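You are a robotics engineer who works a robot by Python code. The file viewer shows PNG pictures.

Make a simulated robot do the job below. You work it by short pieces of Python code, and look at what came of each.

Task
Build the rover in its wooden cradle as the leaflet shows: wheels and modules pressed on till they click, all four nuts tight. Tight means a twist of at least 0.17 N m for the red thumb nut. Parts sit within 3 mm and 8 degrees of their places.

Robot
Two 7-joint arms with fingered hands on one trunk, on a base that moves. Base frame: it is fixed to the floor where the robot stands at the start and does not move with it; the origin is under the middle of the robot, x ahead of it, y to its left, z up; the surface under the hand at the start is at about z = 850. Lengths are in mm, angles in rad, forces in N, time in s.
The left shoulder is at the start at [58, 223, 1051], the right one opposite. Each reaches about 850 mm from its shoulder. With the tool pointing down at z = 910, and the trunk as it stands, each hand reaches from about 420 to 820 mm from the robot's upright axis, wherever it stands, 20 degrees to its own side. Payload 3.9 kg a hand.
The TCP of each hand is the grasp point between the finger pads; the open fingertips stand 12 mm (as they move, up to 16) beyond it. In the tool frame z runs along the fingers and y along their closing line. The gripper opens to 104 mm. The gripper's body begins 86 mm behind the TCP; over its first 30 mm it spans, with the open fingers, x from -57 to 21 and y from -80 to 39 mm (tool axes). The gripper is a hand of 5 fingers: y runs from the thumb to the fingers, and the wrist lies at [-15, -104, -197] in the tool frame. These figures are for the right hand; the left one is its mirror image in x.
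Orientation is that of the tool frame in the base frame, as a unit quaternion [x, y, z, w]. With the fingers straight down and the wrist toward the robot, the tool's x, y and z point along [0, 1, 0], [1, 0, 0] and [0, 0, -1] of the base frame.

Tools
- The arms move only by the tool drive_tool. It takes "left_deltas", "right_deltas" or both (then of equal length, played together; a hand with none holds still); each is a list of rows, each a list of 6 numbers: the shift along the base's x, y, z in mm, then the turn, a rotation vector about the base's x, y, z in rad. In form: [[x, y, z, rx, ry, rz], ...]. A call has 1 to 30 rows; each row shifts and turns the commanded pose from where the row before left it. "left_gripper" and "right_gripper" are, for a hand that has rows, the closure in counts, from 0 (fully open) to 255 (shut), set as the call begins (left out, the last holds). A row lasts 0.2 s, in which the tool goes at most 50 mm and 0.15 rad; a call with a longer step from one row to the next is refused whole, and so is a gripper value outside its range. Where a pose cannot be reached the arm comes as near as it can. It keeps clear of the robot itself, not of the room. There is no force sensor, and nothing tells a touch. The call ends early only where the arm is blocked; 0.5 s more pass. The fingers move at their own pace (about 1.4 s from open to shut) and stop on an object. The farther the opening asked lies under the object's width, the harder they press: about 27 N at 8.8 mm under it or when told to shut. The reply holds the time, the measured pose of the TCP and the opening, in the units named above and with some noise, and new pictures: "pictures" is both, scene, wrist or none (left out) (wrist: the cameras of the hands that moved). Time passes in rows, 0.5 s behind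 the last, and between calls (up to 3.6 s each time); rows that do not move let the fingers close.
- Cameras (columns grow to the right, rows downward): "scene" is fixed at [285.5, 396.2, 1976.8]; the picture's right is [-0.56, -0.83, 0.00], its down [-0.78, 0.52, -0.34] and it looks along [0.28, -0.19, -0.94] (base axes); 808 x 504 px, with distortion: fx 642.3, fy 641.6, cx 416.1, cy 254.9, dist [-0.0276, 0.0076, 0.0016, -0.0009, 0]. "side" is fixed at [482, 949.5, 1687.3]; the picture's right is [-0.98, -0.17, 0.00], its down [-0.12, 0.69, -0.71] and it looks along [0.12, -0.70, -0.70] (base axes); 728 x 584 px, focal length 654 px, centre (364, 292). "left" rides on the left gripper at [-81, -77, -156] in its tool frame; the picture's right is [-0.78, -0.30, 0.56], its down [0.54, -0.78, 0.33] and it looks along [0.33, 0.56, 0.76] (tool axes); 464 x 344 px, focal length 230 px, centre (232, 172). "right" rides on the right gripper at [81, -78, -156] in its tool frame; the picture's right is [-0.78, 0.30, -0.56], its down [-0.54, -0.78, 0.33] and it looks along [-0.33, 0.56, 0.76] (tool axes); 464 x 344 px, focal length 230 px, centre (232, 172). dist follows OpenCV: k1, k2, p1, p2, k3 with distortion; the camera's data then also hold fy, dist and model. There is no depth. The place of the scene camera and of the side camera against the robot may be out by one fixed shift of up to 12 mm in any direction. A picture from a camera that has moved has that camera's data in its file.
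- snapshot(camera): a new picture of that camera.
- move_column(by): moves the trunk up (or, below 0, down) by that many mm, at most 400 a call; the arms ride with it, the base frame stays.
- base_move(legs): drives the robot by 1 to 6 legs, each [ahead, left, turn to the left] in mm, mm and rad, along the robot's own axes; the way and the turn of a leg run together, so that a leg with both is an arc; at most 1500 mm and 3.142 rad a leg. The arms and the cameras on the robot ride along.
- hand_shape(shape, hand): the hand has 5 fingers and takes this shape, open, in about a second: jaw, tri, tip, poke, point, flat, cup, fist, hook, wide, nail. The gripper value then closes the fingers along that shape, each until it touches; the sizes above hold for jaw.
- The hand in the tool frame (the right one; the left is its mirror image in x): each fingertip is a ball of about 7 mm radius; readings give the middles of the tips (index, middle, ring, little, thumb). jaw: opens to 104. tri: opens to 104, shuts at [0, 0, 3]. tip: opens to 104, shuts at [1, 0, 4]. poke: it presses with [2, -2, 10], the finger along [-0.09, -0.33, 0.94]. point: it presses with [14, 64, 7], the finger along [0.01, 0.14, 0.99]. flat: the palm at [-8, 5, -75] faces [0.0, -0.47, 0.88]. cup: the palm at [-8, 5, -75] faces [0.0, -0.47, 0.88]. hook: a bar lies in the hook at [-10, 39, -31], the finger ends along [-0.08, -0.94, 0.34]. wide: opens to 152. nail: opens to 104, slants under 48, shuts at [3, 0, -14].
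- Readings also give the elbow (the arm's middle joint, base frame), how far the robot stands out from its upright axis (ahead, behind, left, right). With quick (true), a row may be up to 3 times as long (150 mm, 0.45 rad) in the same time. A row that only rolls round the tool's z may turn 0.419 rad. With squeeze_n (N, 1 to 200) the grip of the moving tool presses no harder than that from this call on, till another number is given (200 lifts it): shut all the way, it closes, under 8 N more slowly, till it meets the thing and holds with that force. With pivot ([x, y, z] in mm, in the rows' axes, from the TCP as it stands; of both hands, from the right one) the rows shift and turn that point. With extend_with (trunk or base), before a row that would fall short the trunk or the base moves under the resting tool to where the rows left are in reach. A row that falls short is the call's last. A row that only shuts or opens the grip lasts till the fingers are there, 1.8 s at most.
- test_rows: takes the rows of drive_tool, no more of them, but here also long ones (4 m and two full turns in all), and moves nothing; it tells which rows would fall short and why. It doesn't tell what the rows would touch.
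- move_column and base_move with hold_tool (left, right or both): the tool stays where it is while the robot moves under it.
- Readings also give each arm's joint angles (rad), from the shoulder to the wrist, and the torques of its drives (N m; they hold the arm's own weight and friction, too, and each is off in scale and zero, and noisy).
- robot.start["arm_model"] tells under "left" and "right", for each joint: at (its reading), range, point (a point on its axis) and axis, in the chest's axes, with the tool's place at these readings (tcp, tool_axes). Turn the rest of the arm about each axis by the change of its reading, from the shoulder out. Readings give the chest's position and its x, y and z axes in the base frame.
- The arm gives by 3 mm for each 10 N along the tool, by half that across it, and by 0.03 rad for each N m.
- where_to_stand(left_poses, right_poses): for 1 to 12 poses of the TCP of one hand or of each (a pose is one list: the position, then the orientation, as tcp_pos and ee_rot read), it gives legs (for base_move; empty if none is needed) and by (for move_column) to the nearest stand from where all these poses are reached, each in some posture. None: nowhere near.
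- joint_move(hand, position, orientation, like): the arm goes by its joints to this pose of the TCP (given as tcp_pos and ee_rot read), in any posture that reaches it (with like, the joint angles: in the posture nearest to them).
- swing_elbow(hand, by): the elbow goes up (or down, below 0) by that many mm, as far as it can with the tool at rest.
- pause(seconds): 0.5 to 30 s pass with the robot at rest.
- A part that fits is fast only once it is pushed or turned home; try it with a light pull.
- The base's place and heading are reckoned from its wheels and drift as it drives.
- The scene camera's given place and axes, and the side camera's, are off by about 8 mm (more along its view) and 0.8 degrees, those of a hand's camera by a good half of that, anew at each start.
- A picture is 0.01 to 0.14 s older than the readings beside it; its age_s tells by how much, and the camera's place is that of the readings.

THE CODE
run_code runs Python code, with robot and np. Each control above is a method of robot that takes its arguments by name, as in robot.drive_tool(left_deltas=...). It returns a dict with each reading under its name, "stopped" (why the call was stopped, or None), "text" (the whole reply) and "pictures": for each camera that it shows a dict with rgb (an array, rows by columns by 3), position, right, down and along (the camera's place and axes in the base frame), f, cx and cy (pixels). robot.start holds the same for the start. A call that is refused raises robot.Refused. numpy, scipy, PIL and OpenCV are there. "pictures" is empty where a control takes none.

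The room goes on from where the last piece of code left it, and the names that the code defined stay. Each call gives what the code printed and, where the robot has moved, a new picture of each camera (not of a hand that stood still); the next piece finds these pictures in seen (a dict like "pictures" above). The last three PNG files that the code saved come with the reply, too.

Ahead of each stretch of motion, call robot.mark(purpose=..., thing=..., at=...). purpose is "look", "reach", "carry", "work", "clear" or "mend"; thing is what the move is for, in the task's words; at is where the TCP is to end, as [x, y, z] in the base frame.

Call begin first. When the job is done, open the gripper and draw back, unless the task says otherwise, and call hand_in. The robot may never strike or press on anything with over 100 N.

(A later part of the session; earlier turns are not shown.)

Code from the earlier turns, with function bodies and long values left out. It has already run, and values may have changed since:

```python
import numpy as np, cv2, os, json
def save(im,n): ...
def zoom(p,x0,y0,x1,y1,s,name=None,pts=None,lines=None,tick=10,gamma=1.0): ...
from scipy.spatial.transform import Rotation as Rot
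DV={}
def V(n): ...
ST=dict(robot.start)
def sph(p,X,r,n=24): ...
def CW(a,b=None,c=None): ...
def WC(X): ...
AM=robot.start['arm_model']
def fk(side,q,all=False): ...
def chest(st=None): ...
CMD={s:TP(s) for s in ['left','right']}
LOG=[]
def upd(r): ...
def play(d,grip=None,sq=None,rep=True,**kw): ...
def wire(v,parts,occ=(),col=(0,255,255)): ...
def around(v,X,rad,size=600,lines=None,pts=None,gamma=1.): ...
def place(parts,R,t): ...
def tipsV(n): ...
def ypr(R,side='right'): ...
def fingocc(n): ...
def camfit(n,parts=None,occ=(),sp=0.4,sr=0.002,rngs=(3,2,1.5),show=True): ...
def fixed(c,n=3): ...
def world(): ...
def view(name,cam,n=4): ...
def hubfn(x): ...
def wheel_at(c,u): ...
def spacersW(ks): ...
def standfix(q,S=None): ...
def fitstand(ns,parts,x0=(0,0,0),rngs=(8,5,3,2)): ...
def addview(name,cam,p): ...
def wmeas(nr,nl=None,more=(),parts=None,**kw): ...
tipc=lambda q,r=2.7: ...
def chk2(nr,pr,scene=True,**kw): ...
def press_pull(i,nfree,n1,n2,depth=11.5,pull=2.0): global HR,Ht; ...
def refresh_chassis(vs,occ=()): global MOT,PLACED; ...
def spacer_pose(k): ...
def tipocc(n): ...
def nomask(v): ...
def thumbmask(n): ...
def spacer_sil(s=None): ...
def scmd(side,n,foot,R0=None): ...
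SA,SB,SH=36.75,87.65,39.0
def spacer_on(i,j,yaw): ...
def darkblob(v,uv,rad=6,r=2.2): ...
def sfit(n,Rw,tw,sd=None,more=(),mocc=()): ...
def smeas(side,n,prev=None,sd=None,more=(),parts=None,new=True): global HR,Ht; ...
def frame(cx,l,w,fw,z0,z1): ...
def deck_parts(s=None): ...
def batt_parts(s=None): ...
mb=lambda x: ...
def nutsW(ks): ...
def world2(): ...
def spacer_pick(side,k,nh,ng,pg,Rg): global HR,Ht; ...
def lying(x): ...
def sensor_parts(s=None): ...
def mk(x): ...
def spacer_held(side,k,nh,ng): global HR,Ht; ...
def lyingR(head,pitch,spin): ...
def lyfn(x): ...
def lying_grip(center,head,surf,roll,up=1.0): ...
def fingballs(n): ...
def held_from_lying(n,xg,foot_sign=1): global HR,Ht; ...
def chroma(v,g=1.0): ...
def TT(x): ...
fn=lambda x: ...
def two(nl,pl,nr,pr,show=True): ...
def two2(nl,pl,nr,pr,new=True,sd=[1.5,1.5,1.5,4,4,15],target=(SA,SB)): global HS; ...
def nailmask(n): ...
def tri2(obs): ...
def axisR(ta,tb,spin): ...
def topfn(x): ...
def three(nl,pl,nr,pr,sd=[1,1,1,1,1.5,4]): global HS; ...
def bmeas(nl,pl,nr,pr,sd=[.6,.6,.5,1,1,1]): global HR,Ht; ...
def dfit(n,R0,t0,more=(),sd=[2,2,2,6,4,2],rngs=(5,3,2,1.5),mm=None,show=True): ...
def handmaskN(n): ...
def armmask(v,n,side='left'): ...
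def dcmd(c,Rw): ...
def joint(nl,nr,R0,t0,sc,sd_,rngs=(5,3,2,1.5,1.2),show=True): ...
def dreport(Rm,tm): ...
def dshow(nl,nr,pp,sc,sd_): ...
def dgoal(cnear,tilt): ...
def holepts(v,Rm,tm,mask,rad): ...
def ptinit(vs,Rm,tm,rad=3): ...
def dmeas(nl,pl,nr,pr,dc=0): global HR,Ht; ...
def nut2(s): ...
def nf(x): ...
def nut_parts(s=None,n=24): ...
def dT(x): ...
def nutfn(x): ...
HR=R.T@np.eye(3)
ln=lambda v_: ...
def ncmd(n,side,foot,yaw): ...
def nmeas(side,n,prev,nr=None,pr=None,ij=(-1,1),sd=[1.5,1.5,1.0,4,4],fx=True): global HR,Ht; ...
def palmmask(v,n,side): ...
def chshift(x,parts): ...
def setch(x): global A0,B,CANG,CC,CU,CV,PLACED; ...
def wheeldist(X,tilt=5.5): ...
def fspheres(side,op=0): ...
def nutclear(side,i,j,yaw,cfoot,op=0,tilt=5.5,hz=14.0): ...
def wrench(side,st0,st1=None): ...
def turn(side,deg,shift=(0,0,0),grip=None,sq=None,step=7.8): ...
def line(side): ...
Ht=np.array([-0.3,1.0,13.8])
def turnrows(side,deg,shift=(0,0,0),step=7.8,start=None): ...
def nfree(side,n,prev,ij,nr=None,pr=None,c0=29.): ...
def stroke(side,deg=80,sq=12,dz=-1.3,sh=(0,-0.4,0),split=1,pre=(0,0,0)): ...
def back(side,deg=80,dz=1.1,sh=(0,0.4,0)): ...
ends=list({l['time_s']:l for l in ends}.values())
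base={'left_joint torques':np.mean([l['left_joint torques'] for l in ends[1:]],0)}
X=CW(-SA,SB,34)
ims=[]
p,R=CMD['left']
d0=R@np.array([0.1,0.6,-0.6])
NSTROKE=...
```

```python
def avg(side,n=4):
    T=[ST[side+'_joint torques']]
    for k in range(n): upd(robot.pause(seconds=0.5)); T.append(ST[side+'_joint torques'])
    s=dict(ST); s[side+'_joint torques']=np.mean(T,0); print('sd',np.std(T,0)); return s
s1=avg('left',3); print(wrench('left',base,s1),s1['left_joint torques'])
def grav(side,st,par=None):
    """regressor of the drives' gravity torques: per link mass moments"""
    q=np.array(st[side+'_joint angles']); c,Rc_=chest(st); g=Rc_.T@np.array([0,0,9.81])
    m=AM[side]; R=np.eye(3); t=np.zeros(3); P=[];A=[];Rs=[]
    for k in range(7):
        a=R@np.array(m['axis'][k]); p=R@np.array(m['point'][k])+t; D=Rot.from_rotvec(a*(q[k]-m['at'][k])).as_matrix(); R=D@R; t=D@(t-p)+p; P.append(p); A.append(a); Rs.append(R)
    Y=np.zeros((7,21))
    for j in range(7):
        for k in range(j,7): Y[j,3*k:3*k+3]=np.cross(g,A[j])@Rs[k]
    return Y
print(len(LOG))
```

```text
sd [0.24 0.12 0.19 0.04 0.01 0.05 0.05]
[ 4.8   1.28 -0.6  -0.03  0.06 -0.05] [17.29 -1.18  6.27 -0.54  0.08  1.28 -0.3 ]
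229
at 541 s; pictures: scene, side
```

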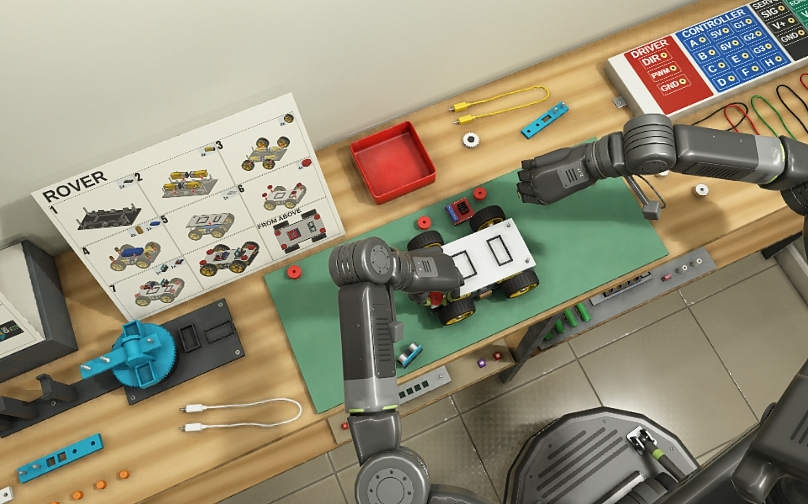

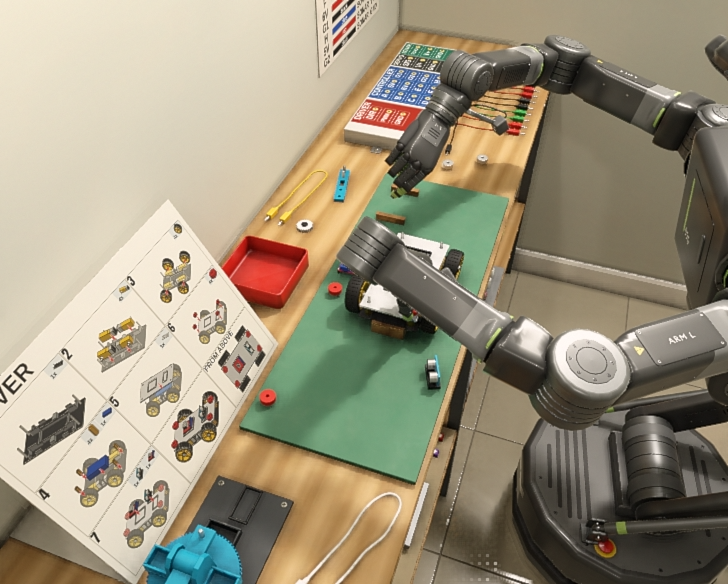

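```python
SH=(-0.7,-0.4,0)
back('left',dz=0.7)
for k in range(4):
    stroke('left',sq=18,dz=-0.8,sh=SH); NSTROKE+=1; w_=wrench('left',base); print('   wrench',w_)
    if w_[5]<-0.13: break
    back('left',dz=0.7,sh=-np.array(SH))
else: x=nfree('left','l121','l120',(-1,1),'r115','r114',c0=26.5)
print(NSTROKE)
```

```text
548.5 -108 tq [15.1, -0.4, 5.27, 0.14, 0.29, -0.06, -0.1] w 13.8 tips [ -9.5  12.6   4.5   9.2  12.6   3.    0.2 -17.8   2.9] err [-0.24  1.46  5.56] None
   wrench [-1.09  3.26 -2.15 -0.06  0.07 -0.05]
555.5 -108 tq [16.72, -2.29, 5.96, 1.13, 1.17, 0.21, 0.05] w 15.7 tips [ -9.   15.2   4.    9.1  14.3   2.2  -0.3 -16.1   2.9] err [-0.47  1.72  4.03] None
   wrench [-2.44 -0.39 -0.1  -0.03  0.06  0.04]
562.8 -108 tq [16.24, -0.9, 4.89, 0.04, -0.09, 0.02, -0.18] w 15.1 tips [ -9.1  13.1   4.    9.6  13.5   3.9  -2.7 -16.7   3.5] err [-0.68  0.97  4.08] None
   wrench [ 0.07  3.72 -2.44  0.03  0.05 -0.12]
570.6 -108 tq [14.37, -0.69, 4.24, 0.22, -0.01, -0.68, -0.15] w 4.6 tips [-10.9   8.9   4.9   9.9   3.    1.   -7.9 -13.3   1.7] err [-0.14  0.16  4.26] None
   wrench [-2.66  4.81 -3.79 -0.03  0.09 -0.19]
21
at 571 s; pictures: scene, left, side
```

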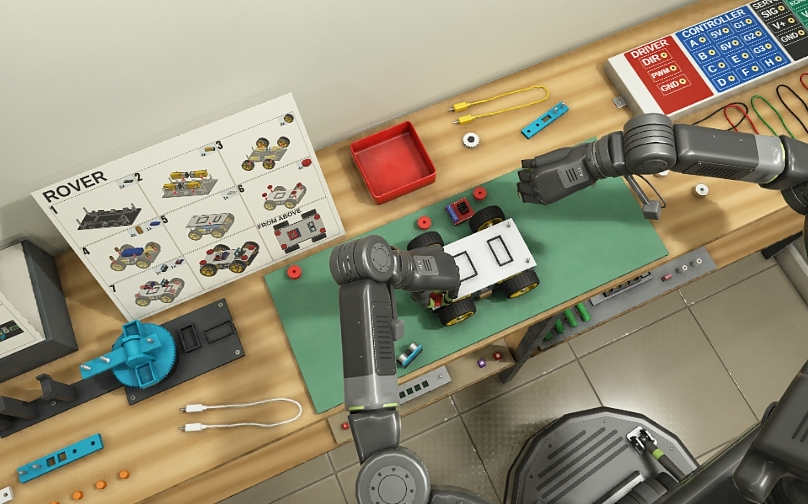

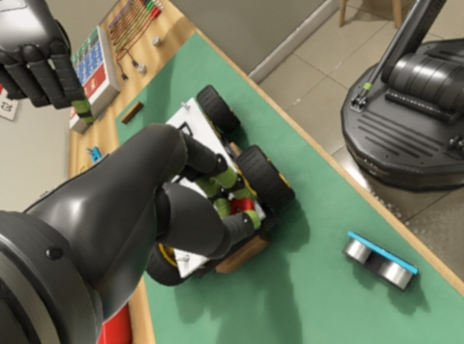

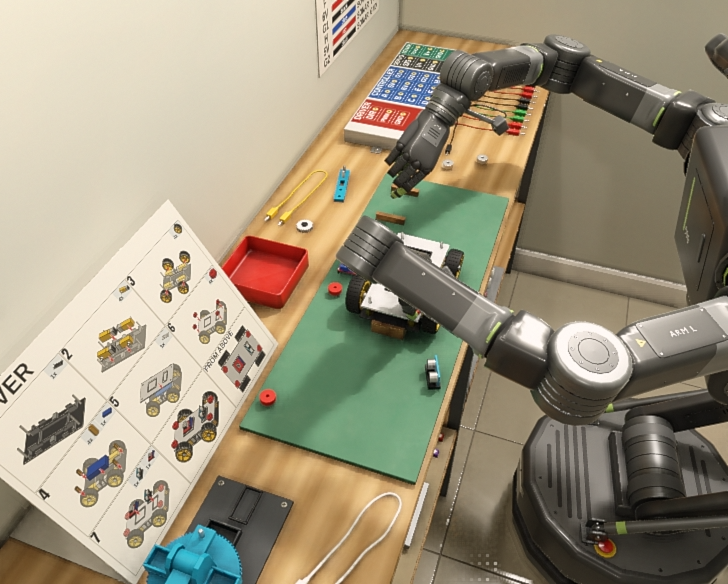

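```python
s1=avg('left',3); print(wrench('left',base,s1),s1['left_joint torques'],np.array(ST['left_fingertips'])[[0,1,4]])
view('l122','left',n=5); DV['l122']=DV['l114'].copy(); v=camfit('l122',parts=world(),occ=fingocc('l122'),sp=2,sr=0.003); X=CW(-SA,SB,38); T=tipsV('l122')
view('r116','right',n=5); DV['r116']=DV['r114'].copy(); vr=V('r116'); sc=fixed('scene',6)
nutP=place(nut_parts(),np.eye(3),CW(-SA,SB,26.3)); print([WC(t)-[-SA,SB,0] for t in T[[0,1,4]]])
save(np.hstack([around(v,X,30,650,gamma=.7,lines=wire(v,nutP)+[sph(v,T[0],6.5),sph(v,T[1],6.5),sph(v,T[4],8.3)]),around(vr,X,36,650,gamma=.7,lines=wire(vr,nutP)),around(sc,X,36,650,gamma=.7)]),'b.png')
```

```text
sd [0.29 0.48 0.09 0.14 0.04 0.11 0.03]
[-2.22  4.69 -3.59 -0.02  0.06 -0.13] [14.84 -0.    4.3   0.34 -0.05 -0.5  -0.13] [[-10.9   8.9   4.9]
 [  8.6   1.8   1.7]
 [ -8.1 -13.3   2.9]]
camfit l122 403 med 0.28 tool shift [0.06 0.21 1.29]
[array([-8.37, -8.28, 34.84]), array([12.03, -3.92, 37.28]), array([-2.45, 13.34, 36.4 ])]
at 572 s; pictures: scene, side, b.png
```

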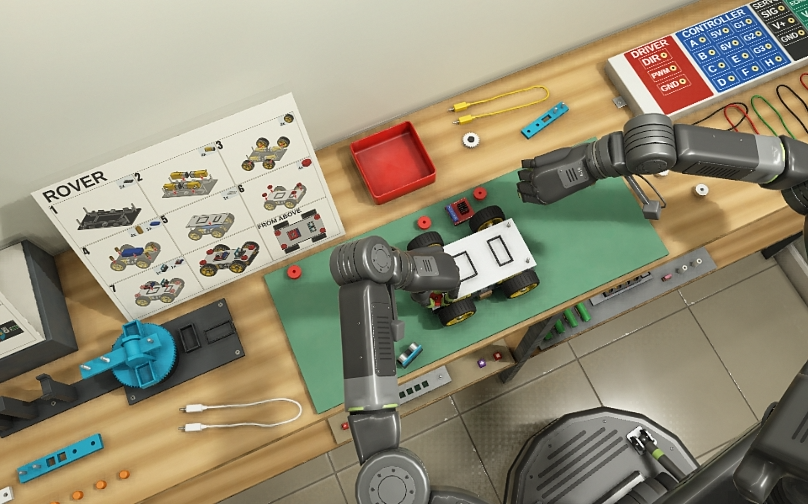

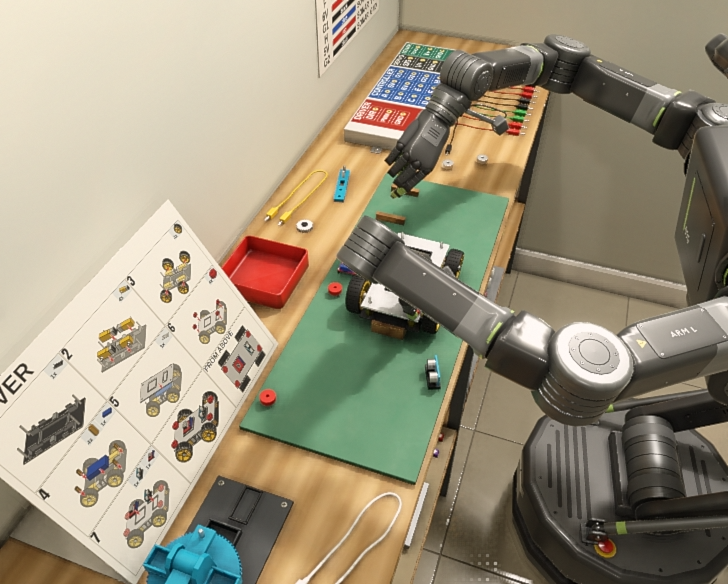

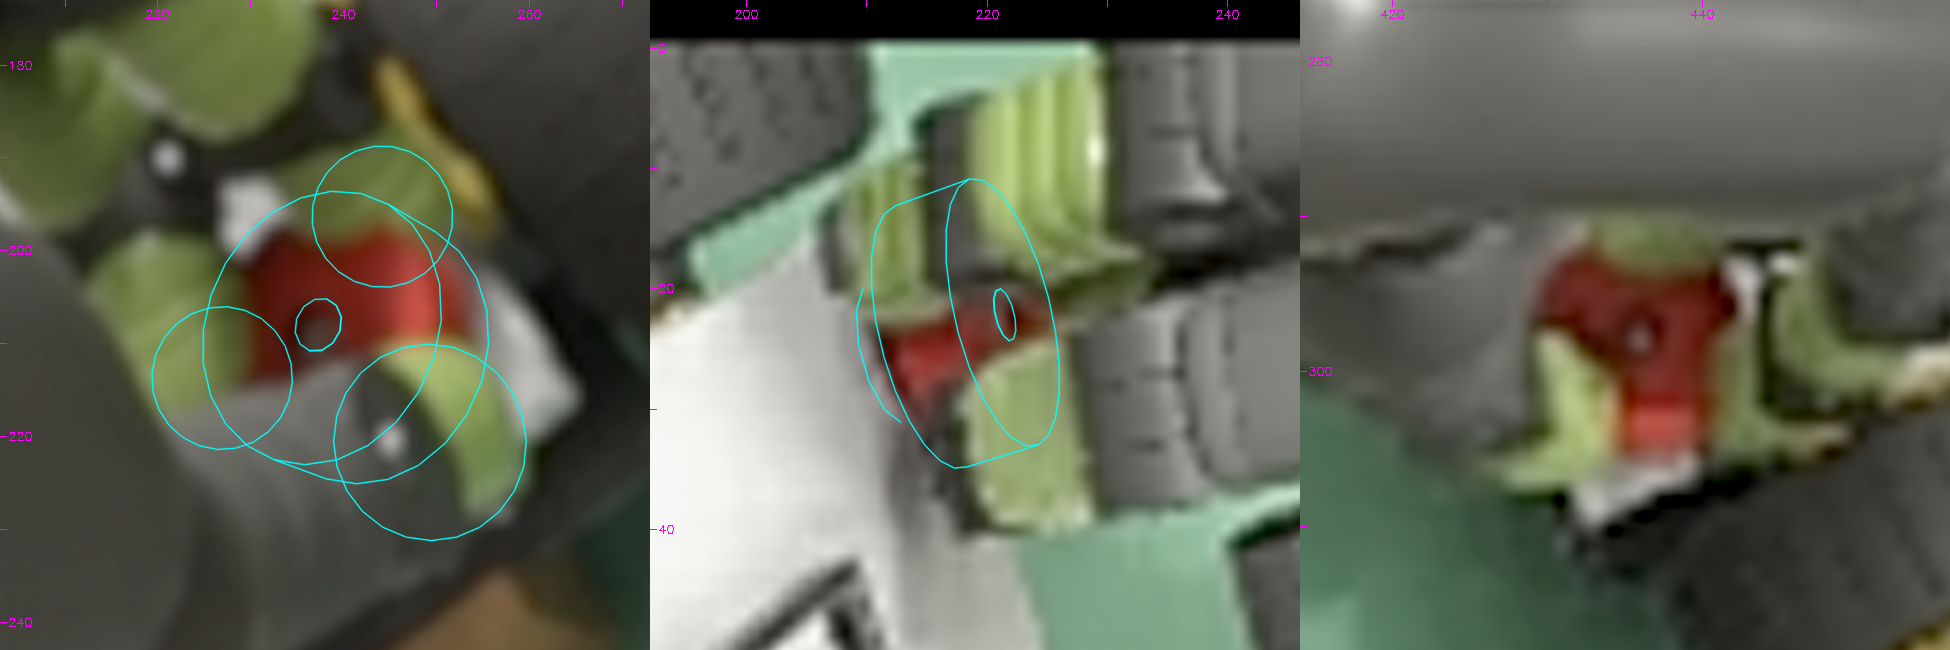

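```python
import inspect
print(CMD['left'][0],ypr(CMD['left'][1]) if 'ypr' in globals() else None)
print({k:(v if k!='pictures' and k!='text' else None) for k,v in ST.items()} if isinstance(ST,dict) else type(ST))
```

```text
[543.83 207.16 916.45] [-107.99   -0.49   -1.62]
{'stopped': None, 'text': None, 'time_s': 572.1, 'left_tcp_pos': [541.4, 207.6, 922.8], 'left_ee_rot': [0.988, -0.155, -0.017, 0.004], 'left_width': 4.5, 'left_shape': 'tri', 'left_fingertips': [[-10.9, 8.9, 4.9], [8.6, 1.8, 1.7], [24.6, -4.2, -66.1], [37.3, -4.9, -70.5], [-8.1, -13.3, 2.9]], 'left_joint angles': [1.813, 0.628, -1.491, 1.126, 2.225, -1.593, -1.316], 'left_joint torques': [14.86, 0.16, 4.23, 0.19, -0.06, -0.43, -0.11], 'left_elbow': [320.6, 430.4, 1078.9], 'right_tcp_pos': [601.3, -31.7, 984.8], 'right_ee_rot': [0.017, 0.959, 0.001, 0.282], 'right_width': 28.4, 'right_shape': 'tip', 'right_fingertips': [[0.5, 20.0, 4.3], [-8.0, -3.0, -46.5], [-25.4, -6.6, -55.1], [-37.4, -9.1, -61.8], [-0.2, -21.3, 3.6]], 'right_joint angles': [1.843, 0.618, -1.396, 1.578, 1.609, -0.963, -0.744], 'right_joint torques': [16.94, -0.32, 7.41, -0.09, -0.07, 0.96, 0.01], 'right_elbow': [320.3, -366.7, 1084.9], 'trunk travel left (down, up)': [-175.0, 216.0], 'robot x, y, heading': [-9.1, 27.1, 0.004], 'stands out': [664.0, 422.0, 467.0, 469.0], 'chest position': [6.7, 28.7, 1059.6], 'chest axes': [[0.9862, 0.0006, -0.1653], [-0.0006, 1.0, 0.0001], [0.1653, 0.0, 0.9862]], 'pictures': None, 'arm_model': {'left': {'at': [0.15324, 2.02703, 0.61174, 1.90241, 1.87972, -1.36677, 0.57491], 'range': [[-1.15192, 2.96706], [-0.40143, 2.56563], [-2.56563, 2.56563], [0.03491, 2.51327], [-2.86234, 2.86234], [-2.00713, 2.00713], [-3.00197, 3.00197]], 'point': [[38.9, 152.2, 0.7], [38.9, 221.7, 0.8], [32.2, 309.9, 43.7],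 [31.2, 510.5, 156.5], [103.6, 474.3, 213.2], [250.1, 364.9, 307.4], [290.1, 365.0, 269.7]], 'axis': [[0.0002, -1.0, -0.0013], [0.9881, 0.0, 0.1536], [0.0679, -0.8971, -0.4365], [0.6803, 0.3617, -0.6375], [-0.7121, 0.532, -0.4581], [-0.3721, -0.8393, -0.3963], [-0.7272, -0.0016, 0.6864]], 'slides': [False, False, False, False, False, False, False], 'tcp': [386.1, 350.3, 130.5], 'tool_axes': [[-0.0012, 1.0, 0.001], [0.9858, 0.0011, 0.1677], [0.1677, 0.0012, -0.9858]]}, 'right': {'at': [2.45498, 0.46234, -1.38893, 1.73119, -1.47166, 1.77064, -1.85563], 'range': [[-1.15192, 2.96706], [-0.40143, 2.56563], [-2.56563, 2.56563], [0.03491, 2.51327], [-2.86234, 2.86234], [-2.00713, 2.00713], [-3.00197, 3.00197]], 'point': [[39.0, -154.9, 0.3], [39.0, -224.4, 0.2], [94.7, -268.3, 68.2], [227.4, -353.2, 236.1], [243.4, -268.3, 284.0], [252.8, -75.0, 353.7], [292.7, -75.0, 315.9]], 'axis': [[0.0002, -1.0, -0.0013], [0.774, 0.001, -0.6332], [0.5668, -0.4469, 0.6922], [-0.8123, -0.1628, 0.5601], [0.0454, 0.9397, 0.3389], [-0.659, 0.2831, -0.6968], [0.7268, 0.0013, -0.6868]], 'slides': [False, False, False, False, False, False, False], 'tcp': [388.7, -59.7, 176.7], 'tool_axes': [[0.0006, 1.0, 0.0025], [0.9859, -0.001, 0.1671], [0.1671, 0.0024, -0.9859]]}}, 'right hand out of reach, approached as far as the arm can': 'row 9 (row 9: joint 7 at its end (1 is at the shoulder); short by 27.0 mm and 0.122 rad)', "right joints allow a turn about the tool's z of": [3.316, -2.443], "left joints allow a turn about the tool's z of": [0.698, -4.363], 'taken': ''}
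at 572 s; pictures: none, as the robot has not moved
```

```python
vr=view('r117','right',5); DV['r117']=DV['r116'].copy(); vr=V('r117')
vl=view('l123','left',5); DV['l123']=DV['l122'].copy(); vl=V('l123')
vs=fixed('side',6); X=CW(-SA,SB,34)
save(np.hstack([around(v_,X,45,620,gamma=.8) for v_ in (vl,vr,vs)]),'b.png')
save(cv2.resize(vs['rgb'],None,fx=1.6,fy=1.6,interpolation=cv2.INTER_CUBIC),'a.png')
print(SH,HR,Ht)
```

```text
(-0.7, -0.4, 0) [[ 0.71  0.7  -0.06]
 [ 0.7  -0.71 -0.  ]
 [-0.05 -0.04 -1.  ]] [-0.3  1.  13.8]
at 572 s; pictures: b.png, a.png
```

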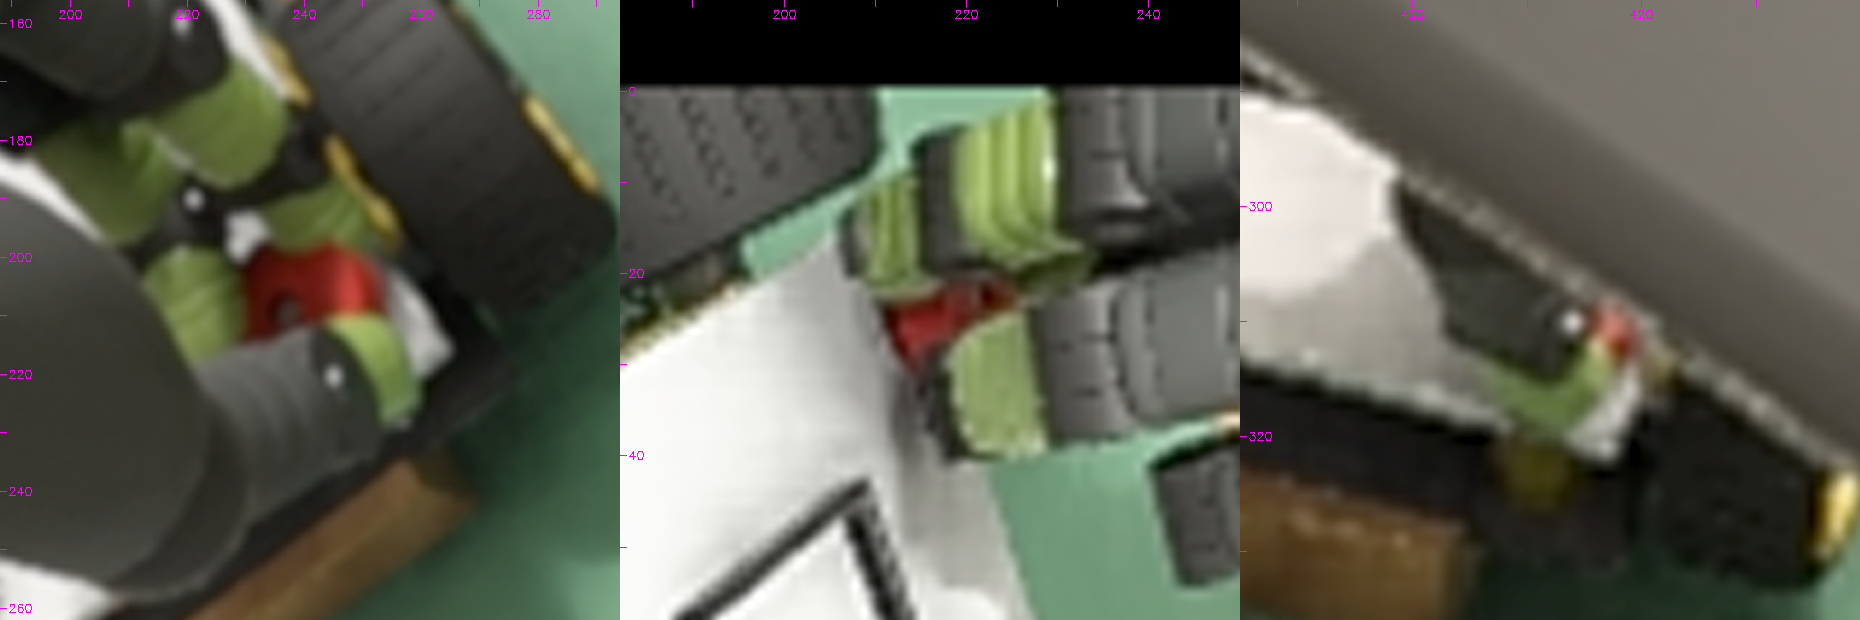

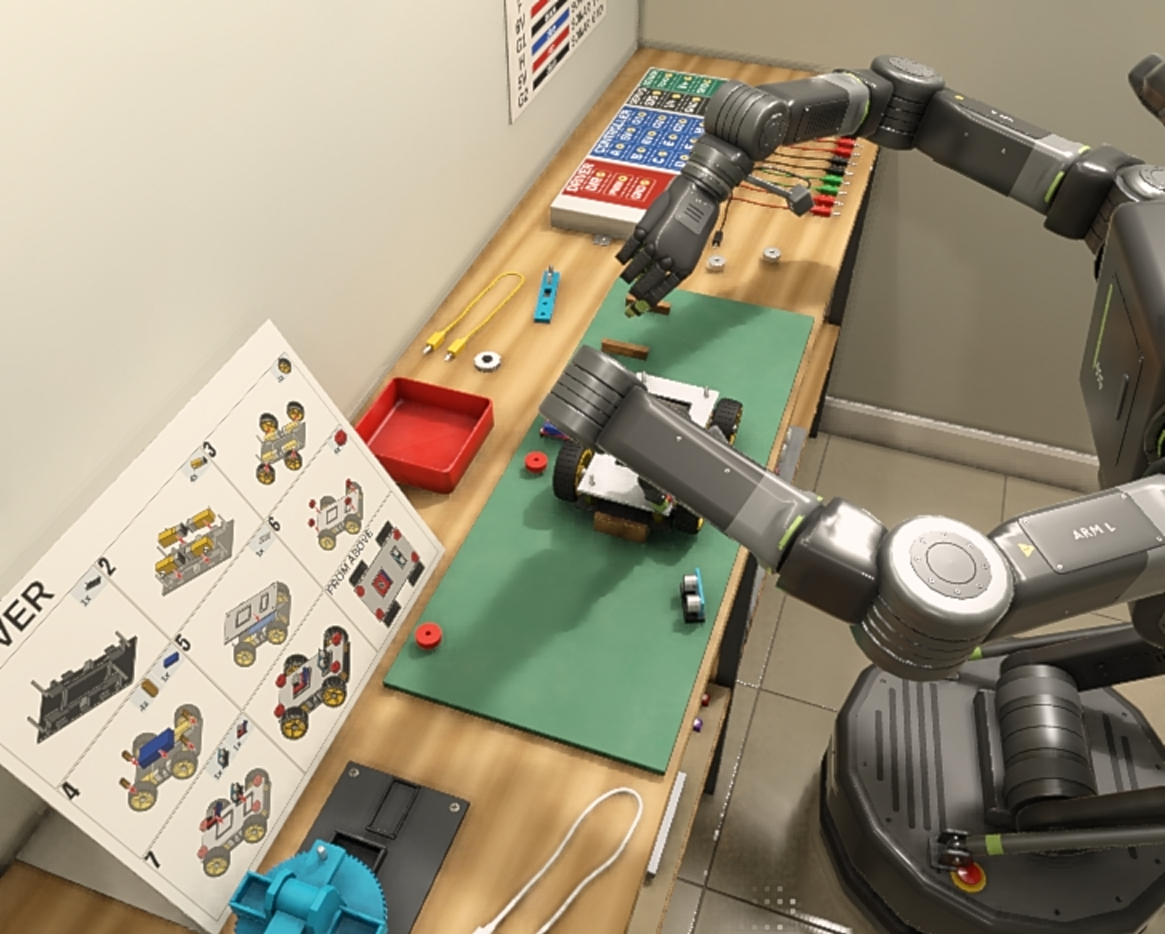

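```python
robot.mark(purpose='work',thing='red thumb nut',at=[float(v) for v in CMD['left'][0]])
back('left',deg=56,dz=0.7,sh=-np.array(SH)*0.7)
line('left')
x=nfree('left','l124','l122',(-1,1),'r118','r116',c0=27.)
```

```text
-52 tq [12.96, -0.41, 5.06, -1.32, -0.36, 0.03, 0.0] w 30.9 tips [ -8.1  21.8   3.3   8.7  23.3   4.3   0.1 -23.    3.1] err [-0.78 -0.83  5.74] None
fit [ 0.37 -0.23 26.68  0.14  0.7 ] sd [0.26 0.29 0.25 0.8  0.79] [(33, 0.64), (51, 0.13), (30, 0.46)]
nut in tool [-0.87 -1.91 12.42] tool-cmd [-1.44  1.99  6.09]
at 576 s; pictures: scene, left, side, b.png
```

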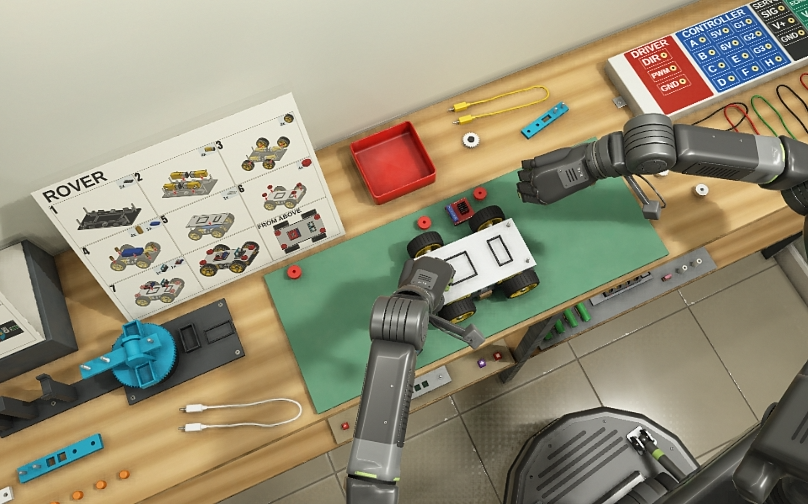

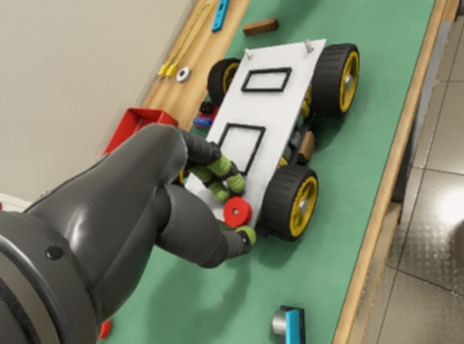

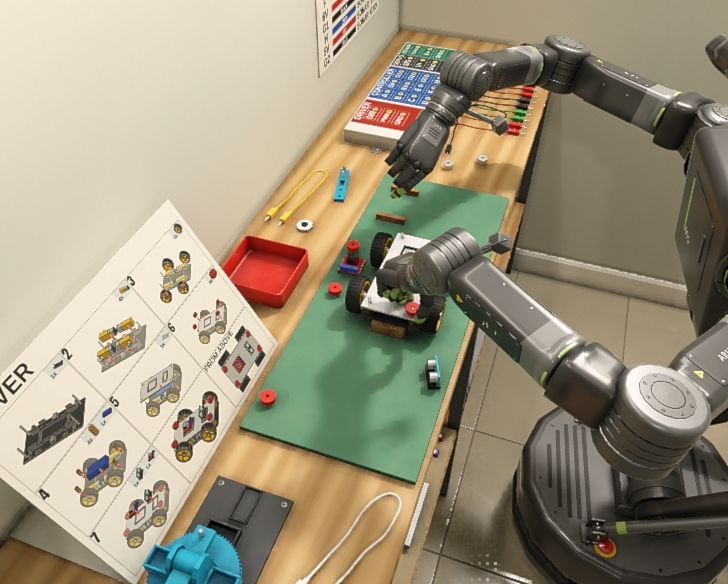

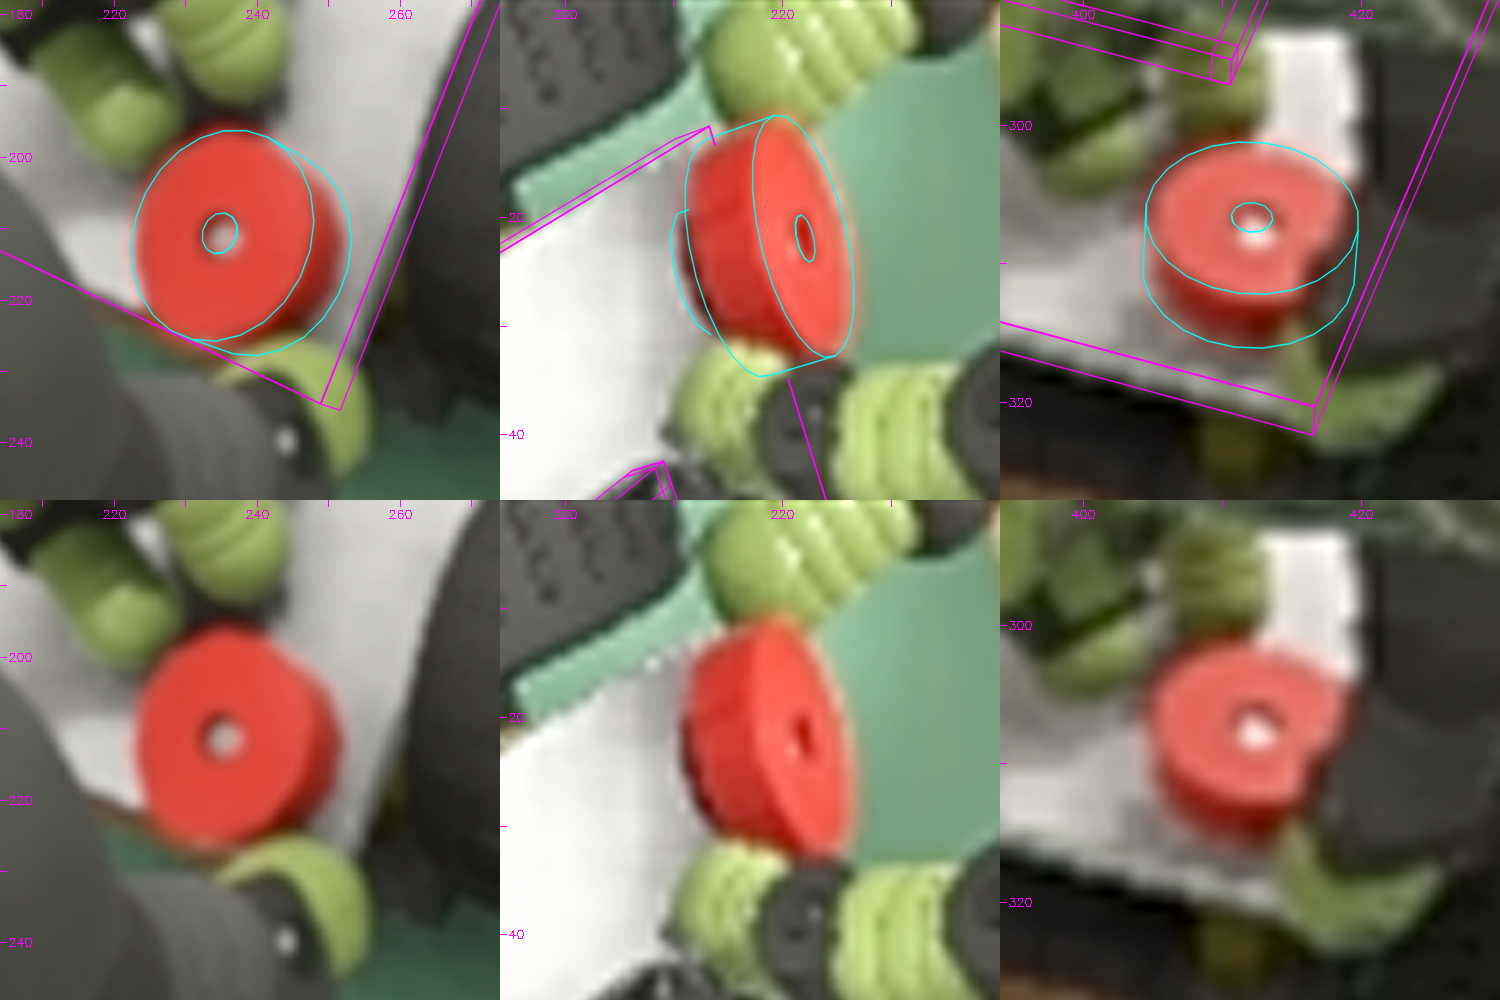

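```python
s_open=avg('left',3)
p,R=CMD['left']; sh=R@np.array([-0.4,-2.4,0]); sh[2]=0
play({'left':np.array([np.r_[sh,0,0,0],np.zeros(6),np.zeros(6)])},{'left':255},26,rep=False); line('left')
s_c=avg('left',2); line('left'); print('closed',wrench('left',s_open,s_c))
turn('left',-12,step=6); line('left'); s1=avg('left',2); print(wrench('left',s_open,s1))
```

```text
sd [0.33 0.29 0.27 0.47 0.13 0.07 0.03]
-52 tq [13.05, -0.79, 5.72, -0.93, -0.15, 0.35, -0.13] w 21.0 tips [ -8.   15.    4.3   9.2  16.    3.7  -0.9 -16.1   2. ] err [-1.39  1.06  3.82] None
sd [0.21 0.23 0.16 0.04 0.04 0.08 0.05]
-52 tq [13.02, -1.34, 6.0, -1.02, -0.1, 0.17, -0.11] w 17.0 tips [-10.   13.8   2.9   9.4  15.2   3.2  -1.2 -14.7   1.8] err [-1.16  1.35  3.85] None
closed [ 1.09 -0.41  0.75 -0.01  0.02 -0.12]
-64 tq [14.15, -1.08, 5.95, -1.83, -0.38, 0.6, -0.2] w 11.4 tips [ -7.7   8.9   2.5   9.   11.9   3.2  -2.4 -11.4   0.9] err [-2.62  0.05  3.85] None
sd [0.24 0.32 0.39 0.35 0.09 0.07 0.04]
[ 3.31 -0.09  2.16 -0.01  0.   -0.17]
at 582 s; pictures: scene, left, side
```

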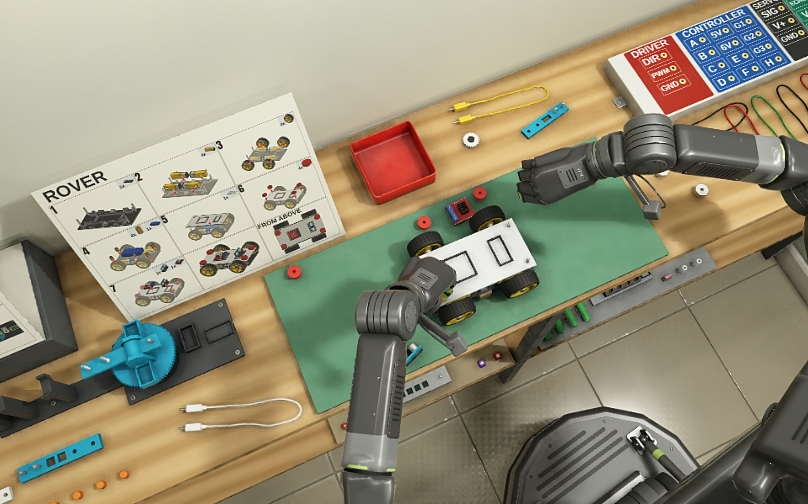

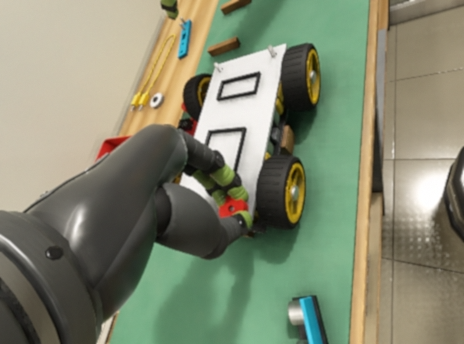

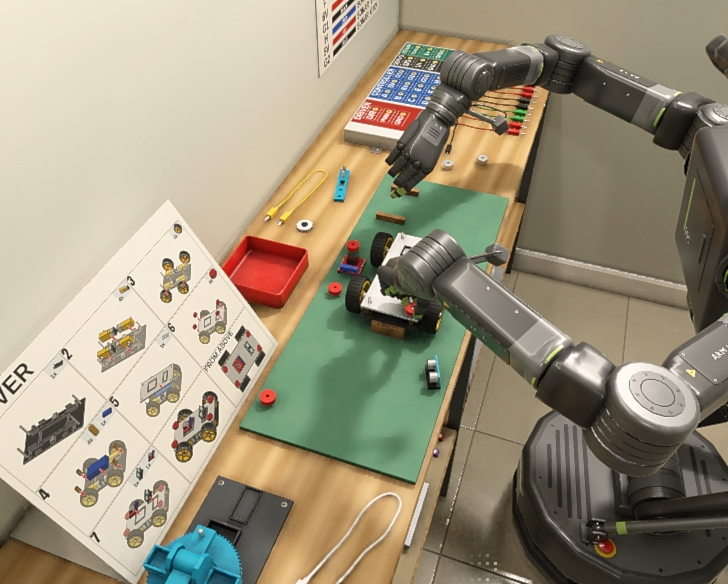

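```python
view('r119','right',5); DV['r119']=DV['r118'].copy(); vr=V('r119')
view('l125','left',5); DV['l125']=DV['l124'].copy()
nt=place(nut_parts(),np.eye(3),CW(-SA+0.37,SB-0.23,26.68))
vl=camfit('l125',parts=world(),occ=fingocc('l125')+nt,sp=2,sr=0.003)
vs=fixed('side',6); X=CW(-SA,SB,34)
T=tipsV('l125')[[0,1,4]]; print([WC(t)-[-SA,SB,0] for t in T],ST['left_width'],ST['left_fingertips'])
ln=lambda v_:wire(v_,nt)+[(sph(v_,t,7),(255,255,0)) for t in T]
save(np.vstack([np.hstack([around(v_,X,35,600,lines=ln(v_),gamma=.8) for v_ in (vl,vr,vs)]),np.hstack([around(v_,X,35,600,gamma=.8) for v_ in (vl,vr,vs)])]),'b.png')
for l in LOG[-16:]: print(l['time_s'],l.get('left_width'),l.get('left_joint torques'))
```

```text
camfit l125 1082 med 0.36 tool shift [ 0.06 -0.21  0.92]
[array([ -3.28, -10.48,  35.61]), array([13.02, -3.79, 34.01]), array([-9.71,  8.02, 35.62])] 11.4 [[-8.4, 8.2, 2.3], [8.8, 12.2, 3.3], [25.3, -3.6, -66.1], [36.3, -6.2, -70.2], [-2.9, -10.6, 1.9]]
562.8 15.1 [16.24, -0.9, 4.89, 0.04, -0.09, 0.02, -0.18]
566.4 30.8 [13.32, -1.12, 5.48, -0.95, -0.39, 0.04, 0.01]
570.6 4.6 [14.37, -0.69, 4.24, 0.22, -0.01, -0.68, -0.15]
571.1 4.5 [15.16, 0.63, 4.27, 0.45, -0.12, -0.42, -0.18]
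571.6 4.5 [14.97, -0.11, 4.45, 0.5, -0.02, -0.47, -0.1]
572.1 4.5 [14.86, 0.16, 4.23, 0.19, -0.06, -0.43, -0.11]
576.1 30.9 [12.96, -0.41, 5.06, -1.32, -0.36, 0.03, 0.0]
576.6 31.1 [13.01, -0.56, 5.75, -0.07, -0.04, -0.01, 0.04]
577.1 30.5 [12.21, -0.75, 5.16, -0.51, -0.08, -0.15, 0.0]
577.6 30.7 [12.53, -1.19, 5.45, -0.96, -0.08, 0.03, -0.05]
578.7 21.0 [13.05, -0.79, 5.72, -0.93, -0.15, 0.35, -0.13]
579.2 17.3 [13.49, -1.13, 5.61, -0.95, -0.19, 0.22, -0.02]
579.7 17.0 [13.02, -1.34, 6.0, -1.02, -0.1, 0.17, -0.11]
580.6 11.4 [14.15, -1.08, 5.95, -1.83, -0.38, 0.6, -0.2]
581.1 11.4 [14.6, -0.3, 6.59, -1.11, -0.29, 0.71, -0.15]
581.6 11.4 [14.04, -0.77, 6.89, -1.87, -0.5, 0.77, -0.25]
at 582 s; pictures: b.png
```

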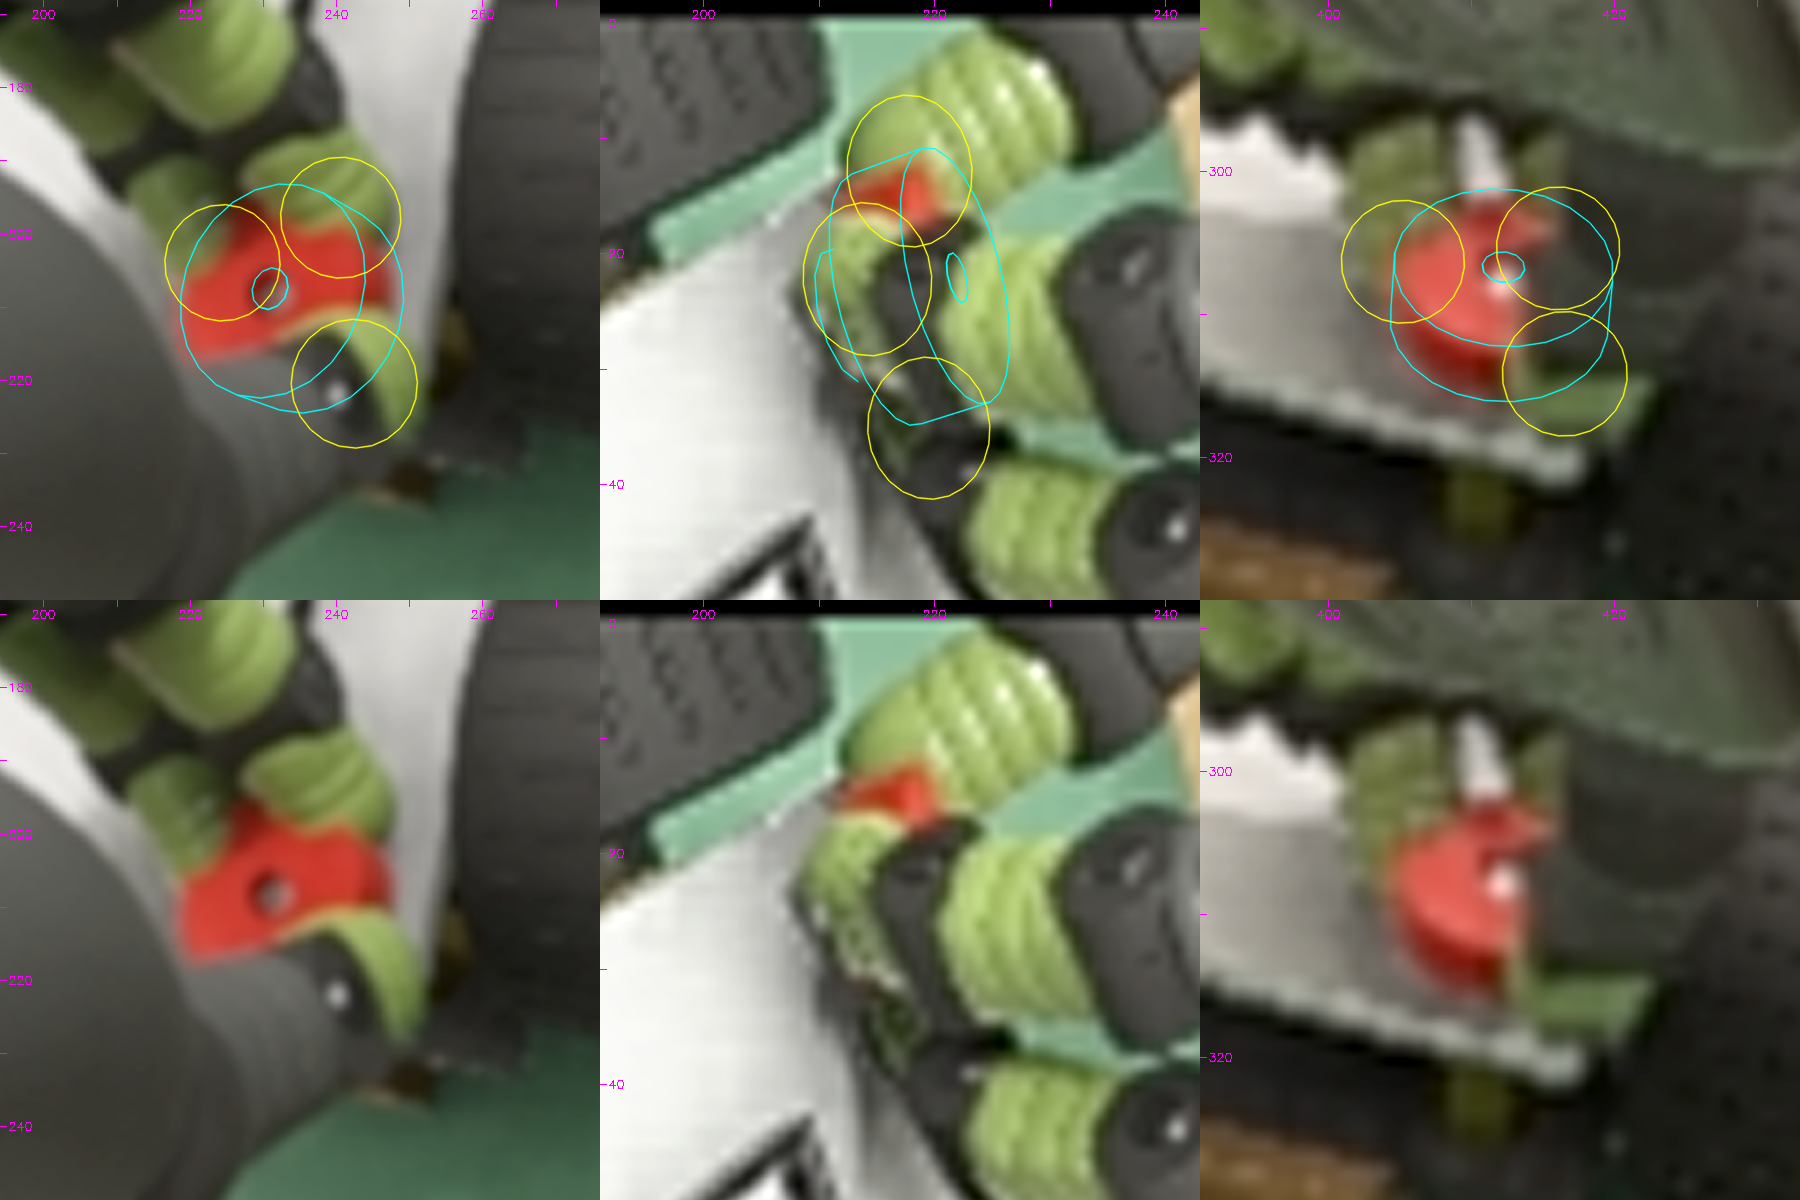

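```python
print(base['left_joint torques'] if isinstance(base,dict) else base)
c,Rc_=chest(); P_,R_,pts,axs=fk('left',np.array(ST['left_joint angles']),True); print('z-sens',(axs@Rc_.T)[:,2])
turn('left',-12,step=6); line('left'); s2=avg('left',3); print(s2['left_joint torques'],wrench('left',s_open,s2)); line('left')
print([ (round(ypr(Rot.from_quat(l['left_ee_rot']).as_matrix(),'left')[0],1)) for l in LOG[-12:]])
```

```text
[17.84 -1.03  6.02  1.07  0.77  0.67 -0.1 ]
z-sens [-0.    0.98 -0.12 -0.99 -0.08  0.31  0.79]
-76 tq [14.98, -0.98, 6.83, -1.36, -0.19, 0.91, -0.31] w 11.9 tips [ -8.4   8.2   2.3   8.9  11.4   2.3  -4.1 -11.1   1.1] err [-2.44 -0.67  3.07] None
sd [0.21 0.05 0.27 0.3  0.06 0.05 0.02]
[15.23 -1.06  6.79 -1.23 -0.26  0.98 -0.31] [ 4.2  -1.26  2.75  0.01 -0.03 -0.26]
-76 tq [15.31, -1.1, 6.75, -1.32, -0.29, 1.05, -0.34] w 11.9 tips [ -8.4   8.2   2.3   8.9  11.4   2.3  -3.1 -11.1   2.6] err [-2.8  -0.65  3.02] None
[np.float64(-52.3), np.float64(-52.3), np.float64(-52.2), np.float64(-52.2), np.float64(-52.2), np.float64(-64.4), np.float64(-64.3), np.float64(-64.3), np.float64(-76.0), np.float64(-76.0), np.float64(-76.0), np.float64(-76.0)]
at 584 s; pictures: scene, left, side
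```

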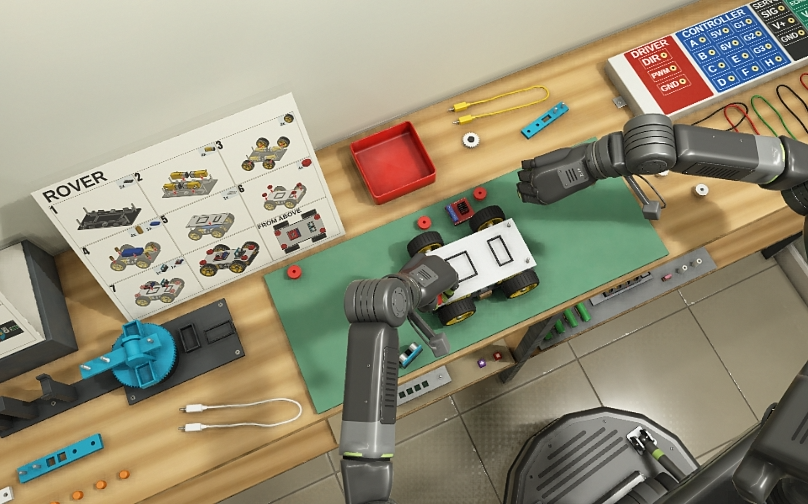

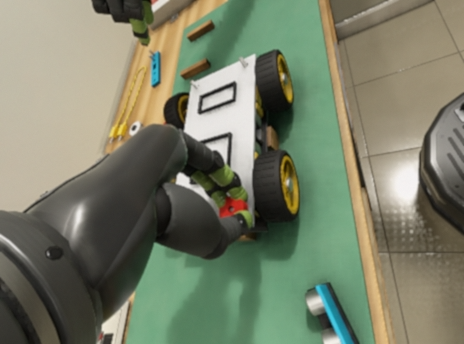

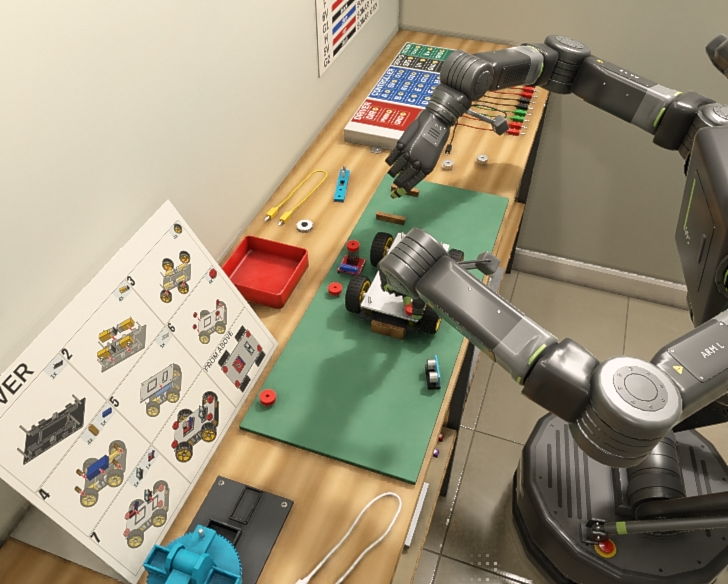

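```python
turn('left',-12,step=6); line('left'); s3=avg('left',3); print(s3['left_joint torques']); line('left')
c,Rc_=chest(); P_,R_,pts,axs=fk('left',np.array(ST['left_joint angles']),True); print('z-sens',(axs@Rc_.T)[:,2]); print('J',np.cross(axs,(P_-pts)/1000)@Rc_.T)
```

```text
-88 tq [14.64, -2.88, 6.2, -1.01, -0.04, 1.95, -0.13] w 10.0 tips [ -8.1   6.5   1.7  11.   13.    2.7  -2.5 -10.1   1.2] err [-4.21  2.34  4.99] None
sd [0.2  0.65 0.26 0.17 0.08 0.2  0.02]
[14.89 -1.76  6.02 -0.98 -0.17  1.61 -0.15]
-88 tq [14.77, -1.45, 6.32, -1.07, -0.18, 1.45, -0.18] w 7.5 tips [-8.5  5.2  2.1 10.9 11.6  3.7 -5.7 -9.4  1.7] err [-4.    1.22  3.99] None
z-sens [-0.    0.99 -0.07 -0.99 -0.13  0.52  0.79]
J [[ 0.13 -0.    0.49]
 [ 0.04  0.48  0.  ]
 [ 0.09 -0.13  0.37]
 [-0.25 -0.22 -0.03]
 [-0.12 -0.16  0.1 ]
 [ 0.19 -0.11  0.04]
 [-0.03 -0.01  0.01]]
at 586 s; pictures: scene, left, side
```

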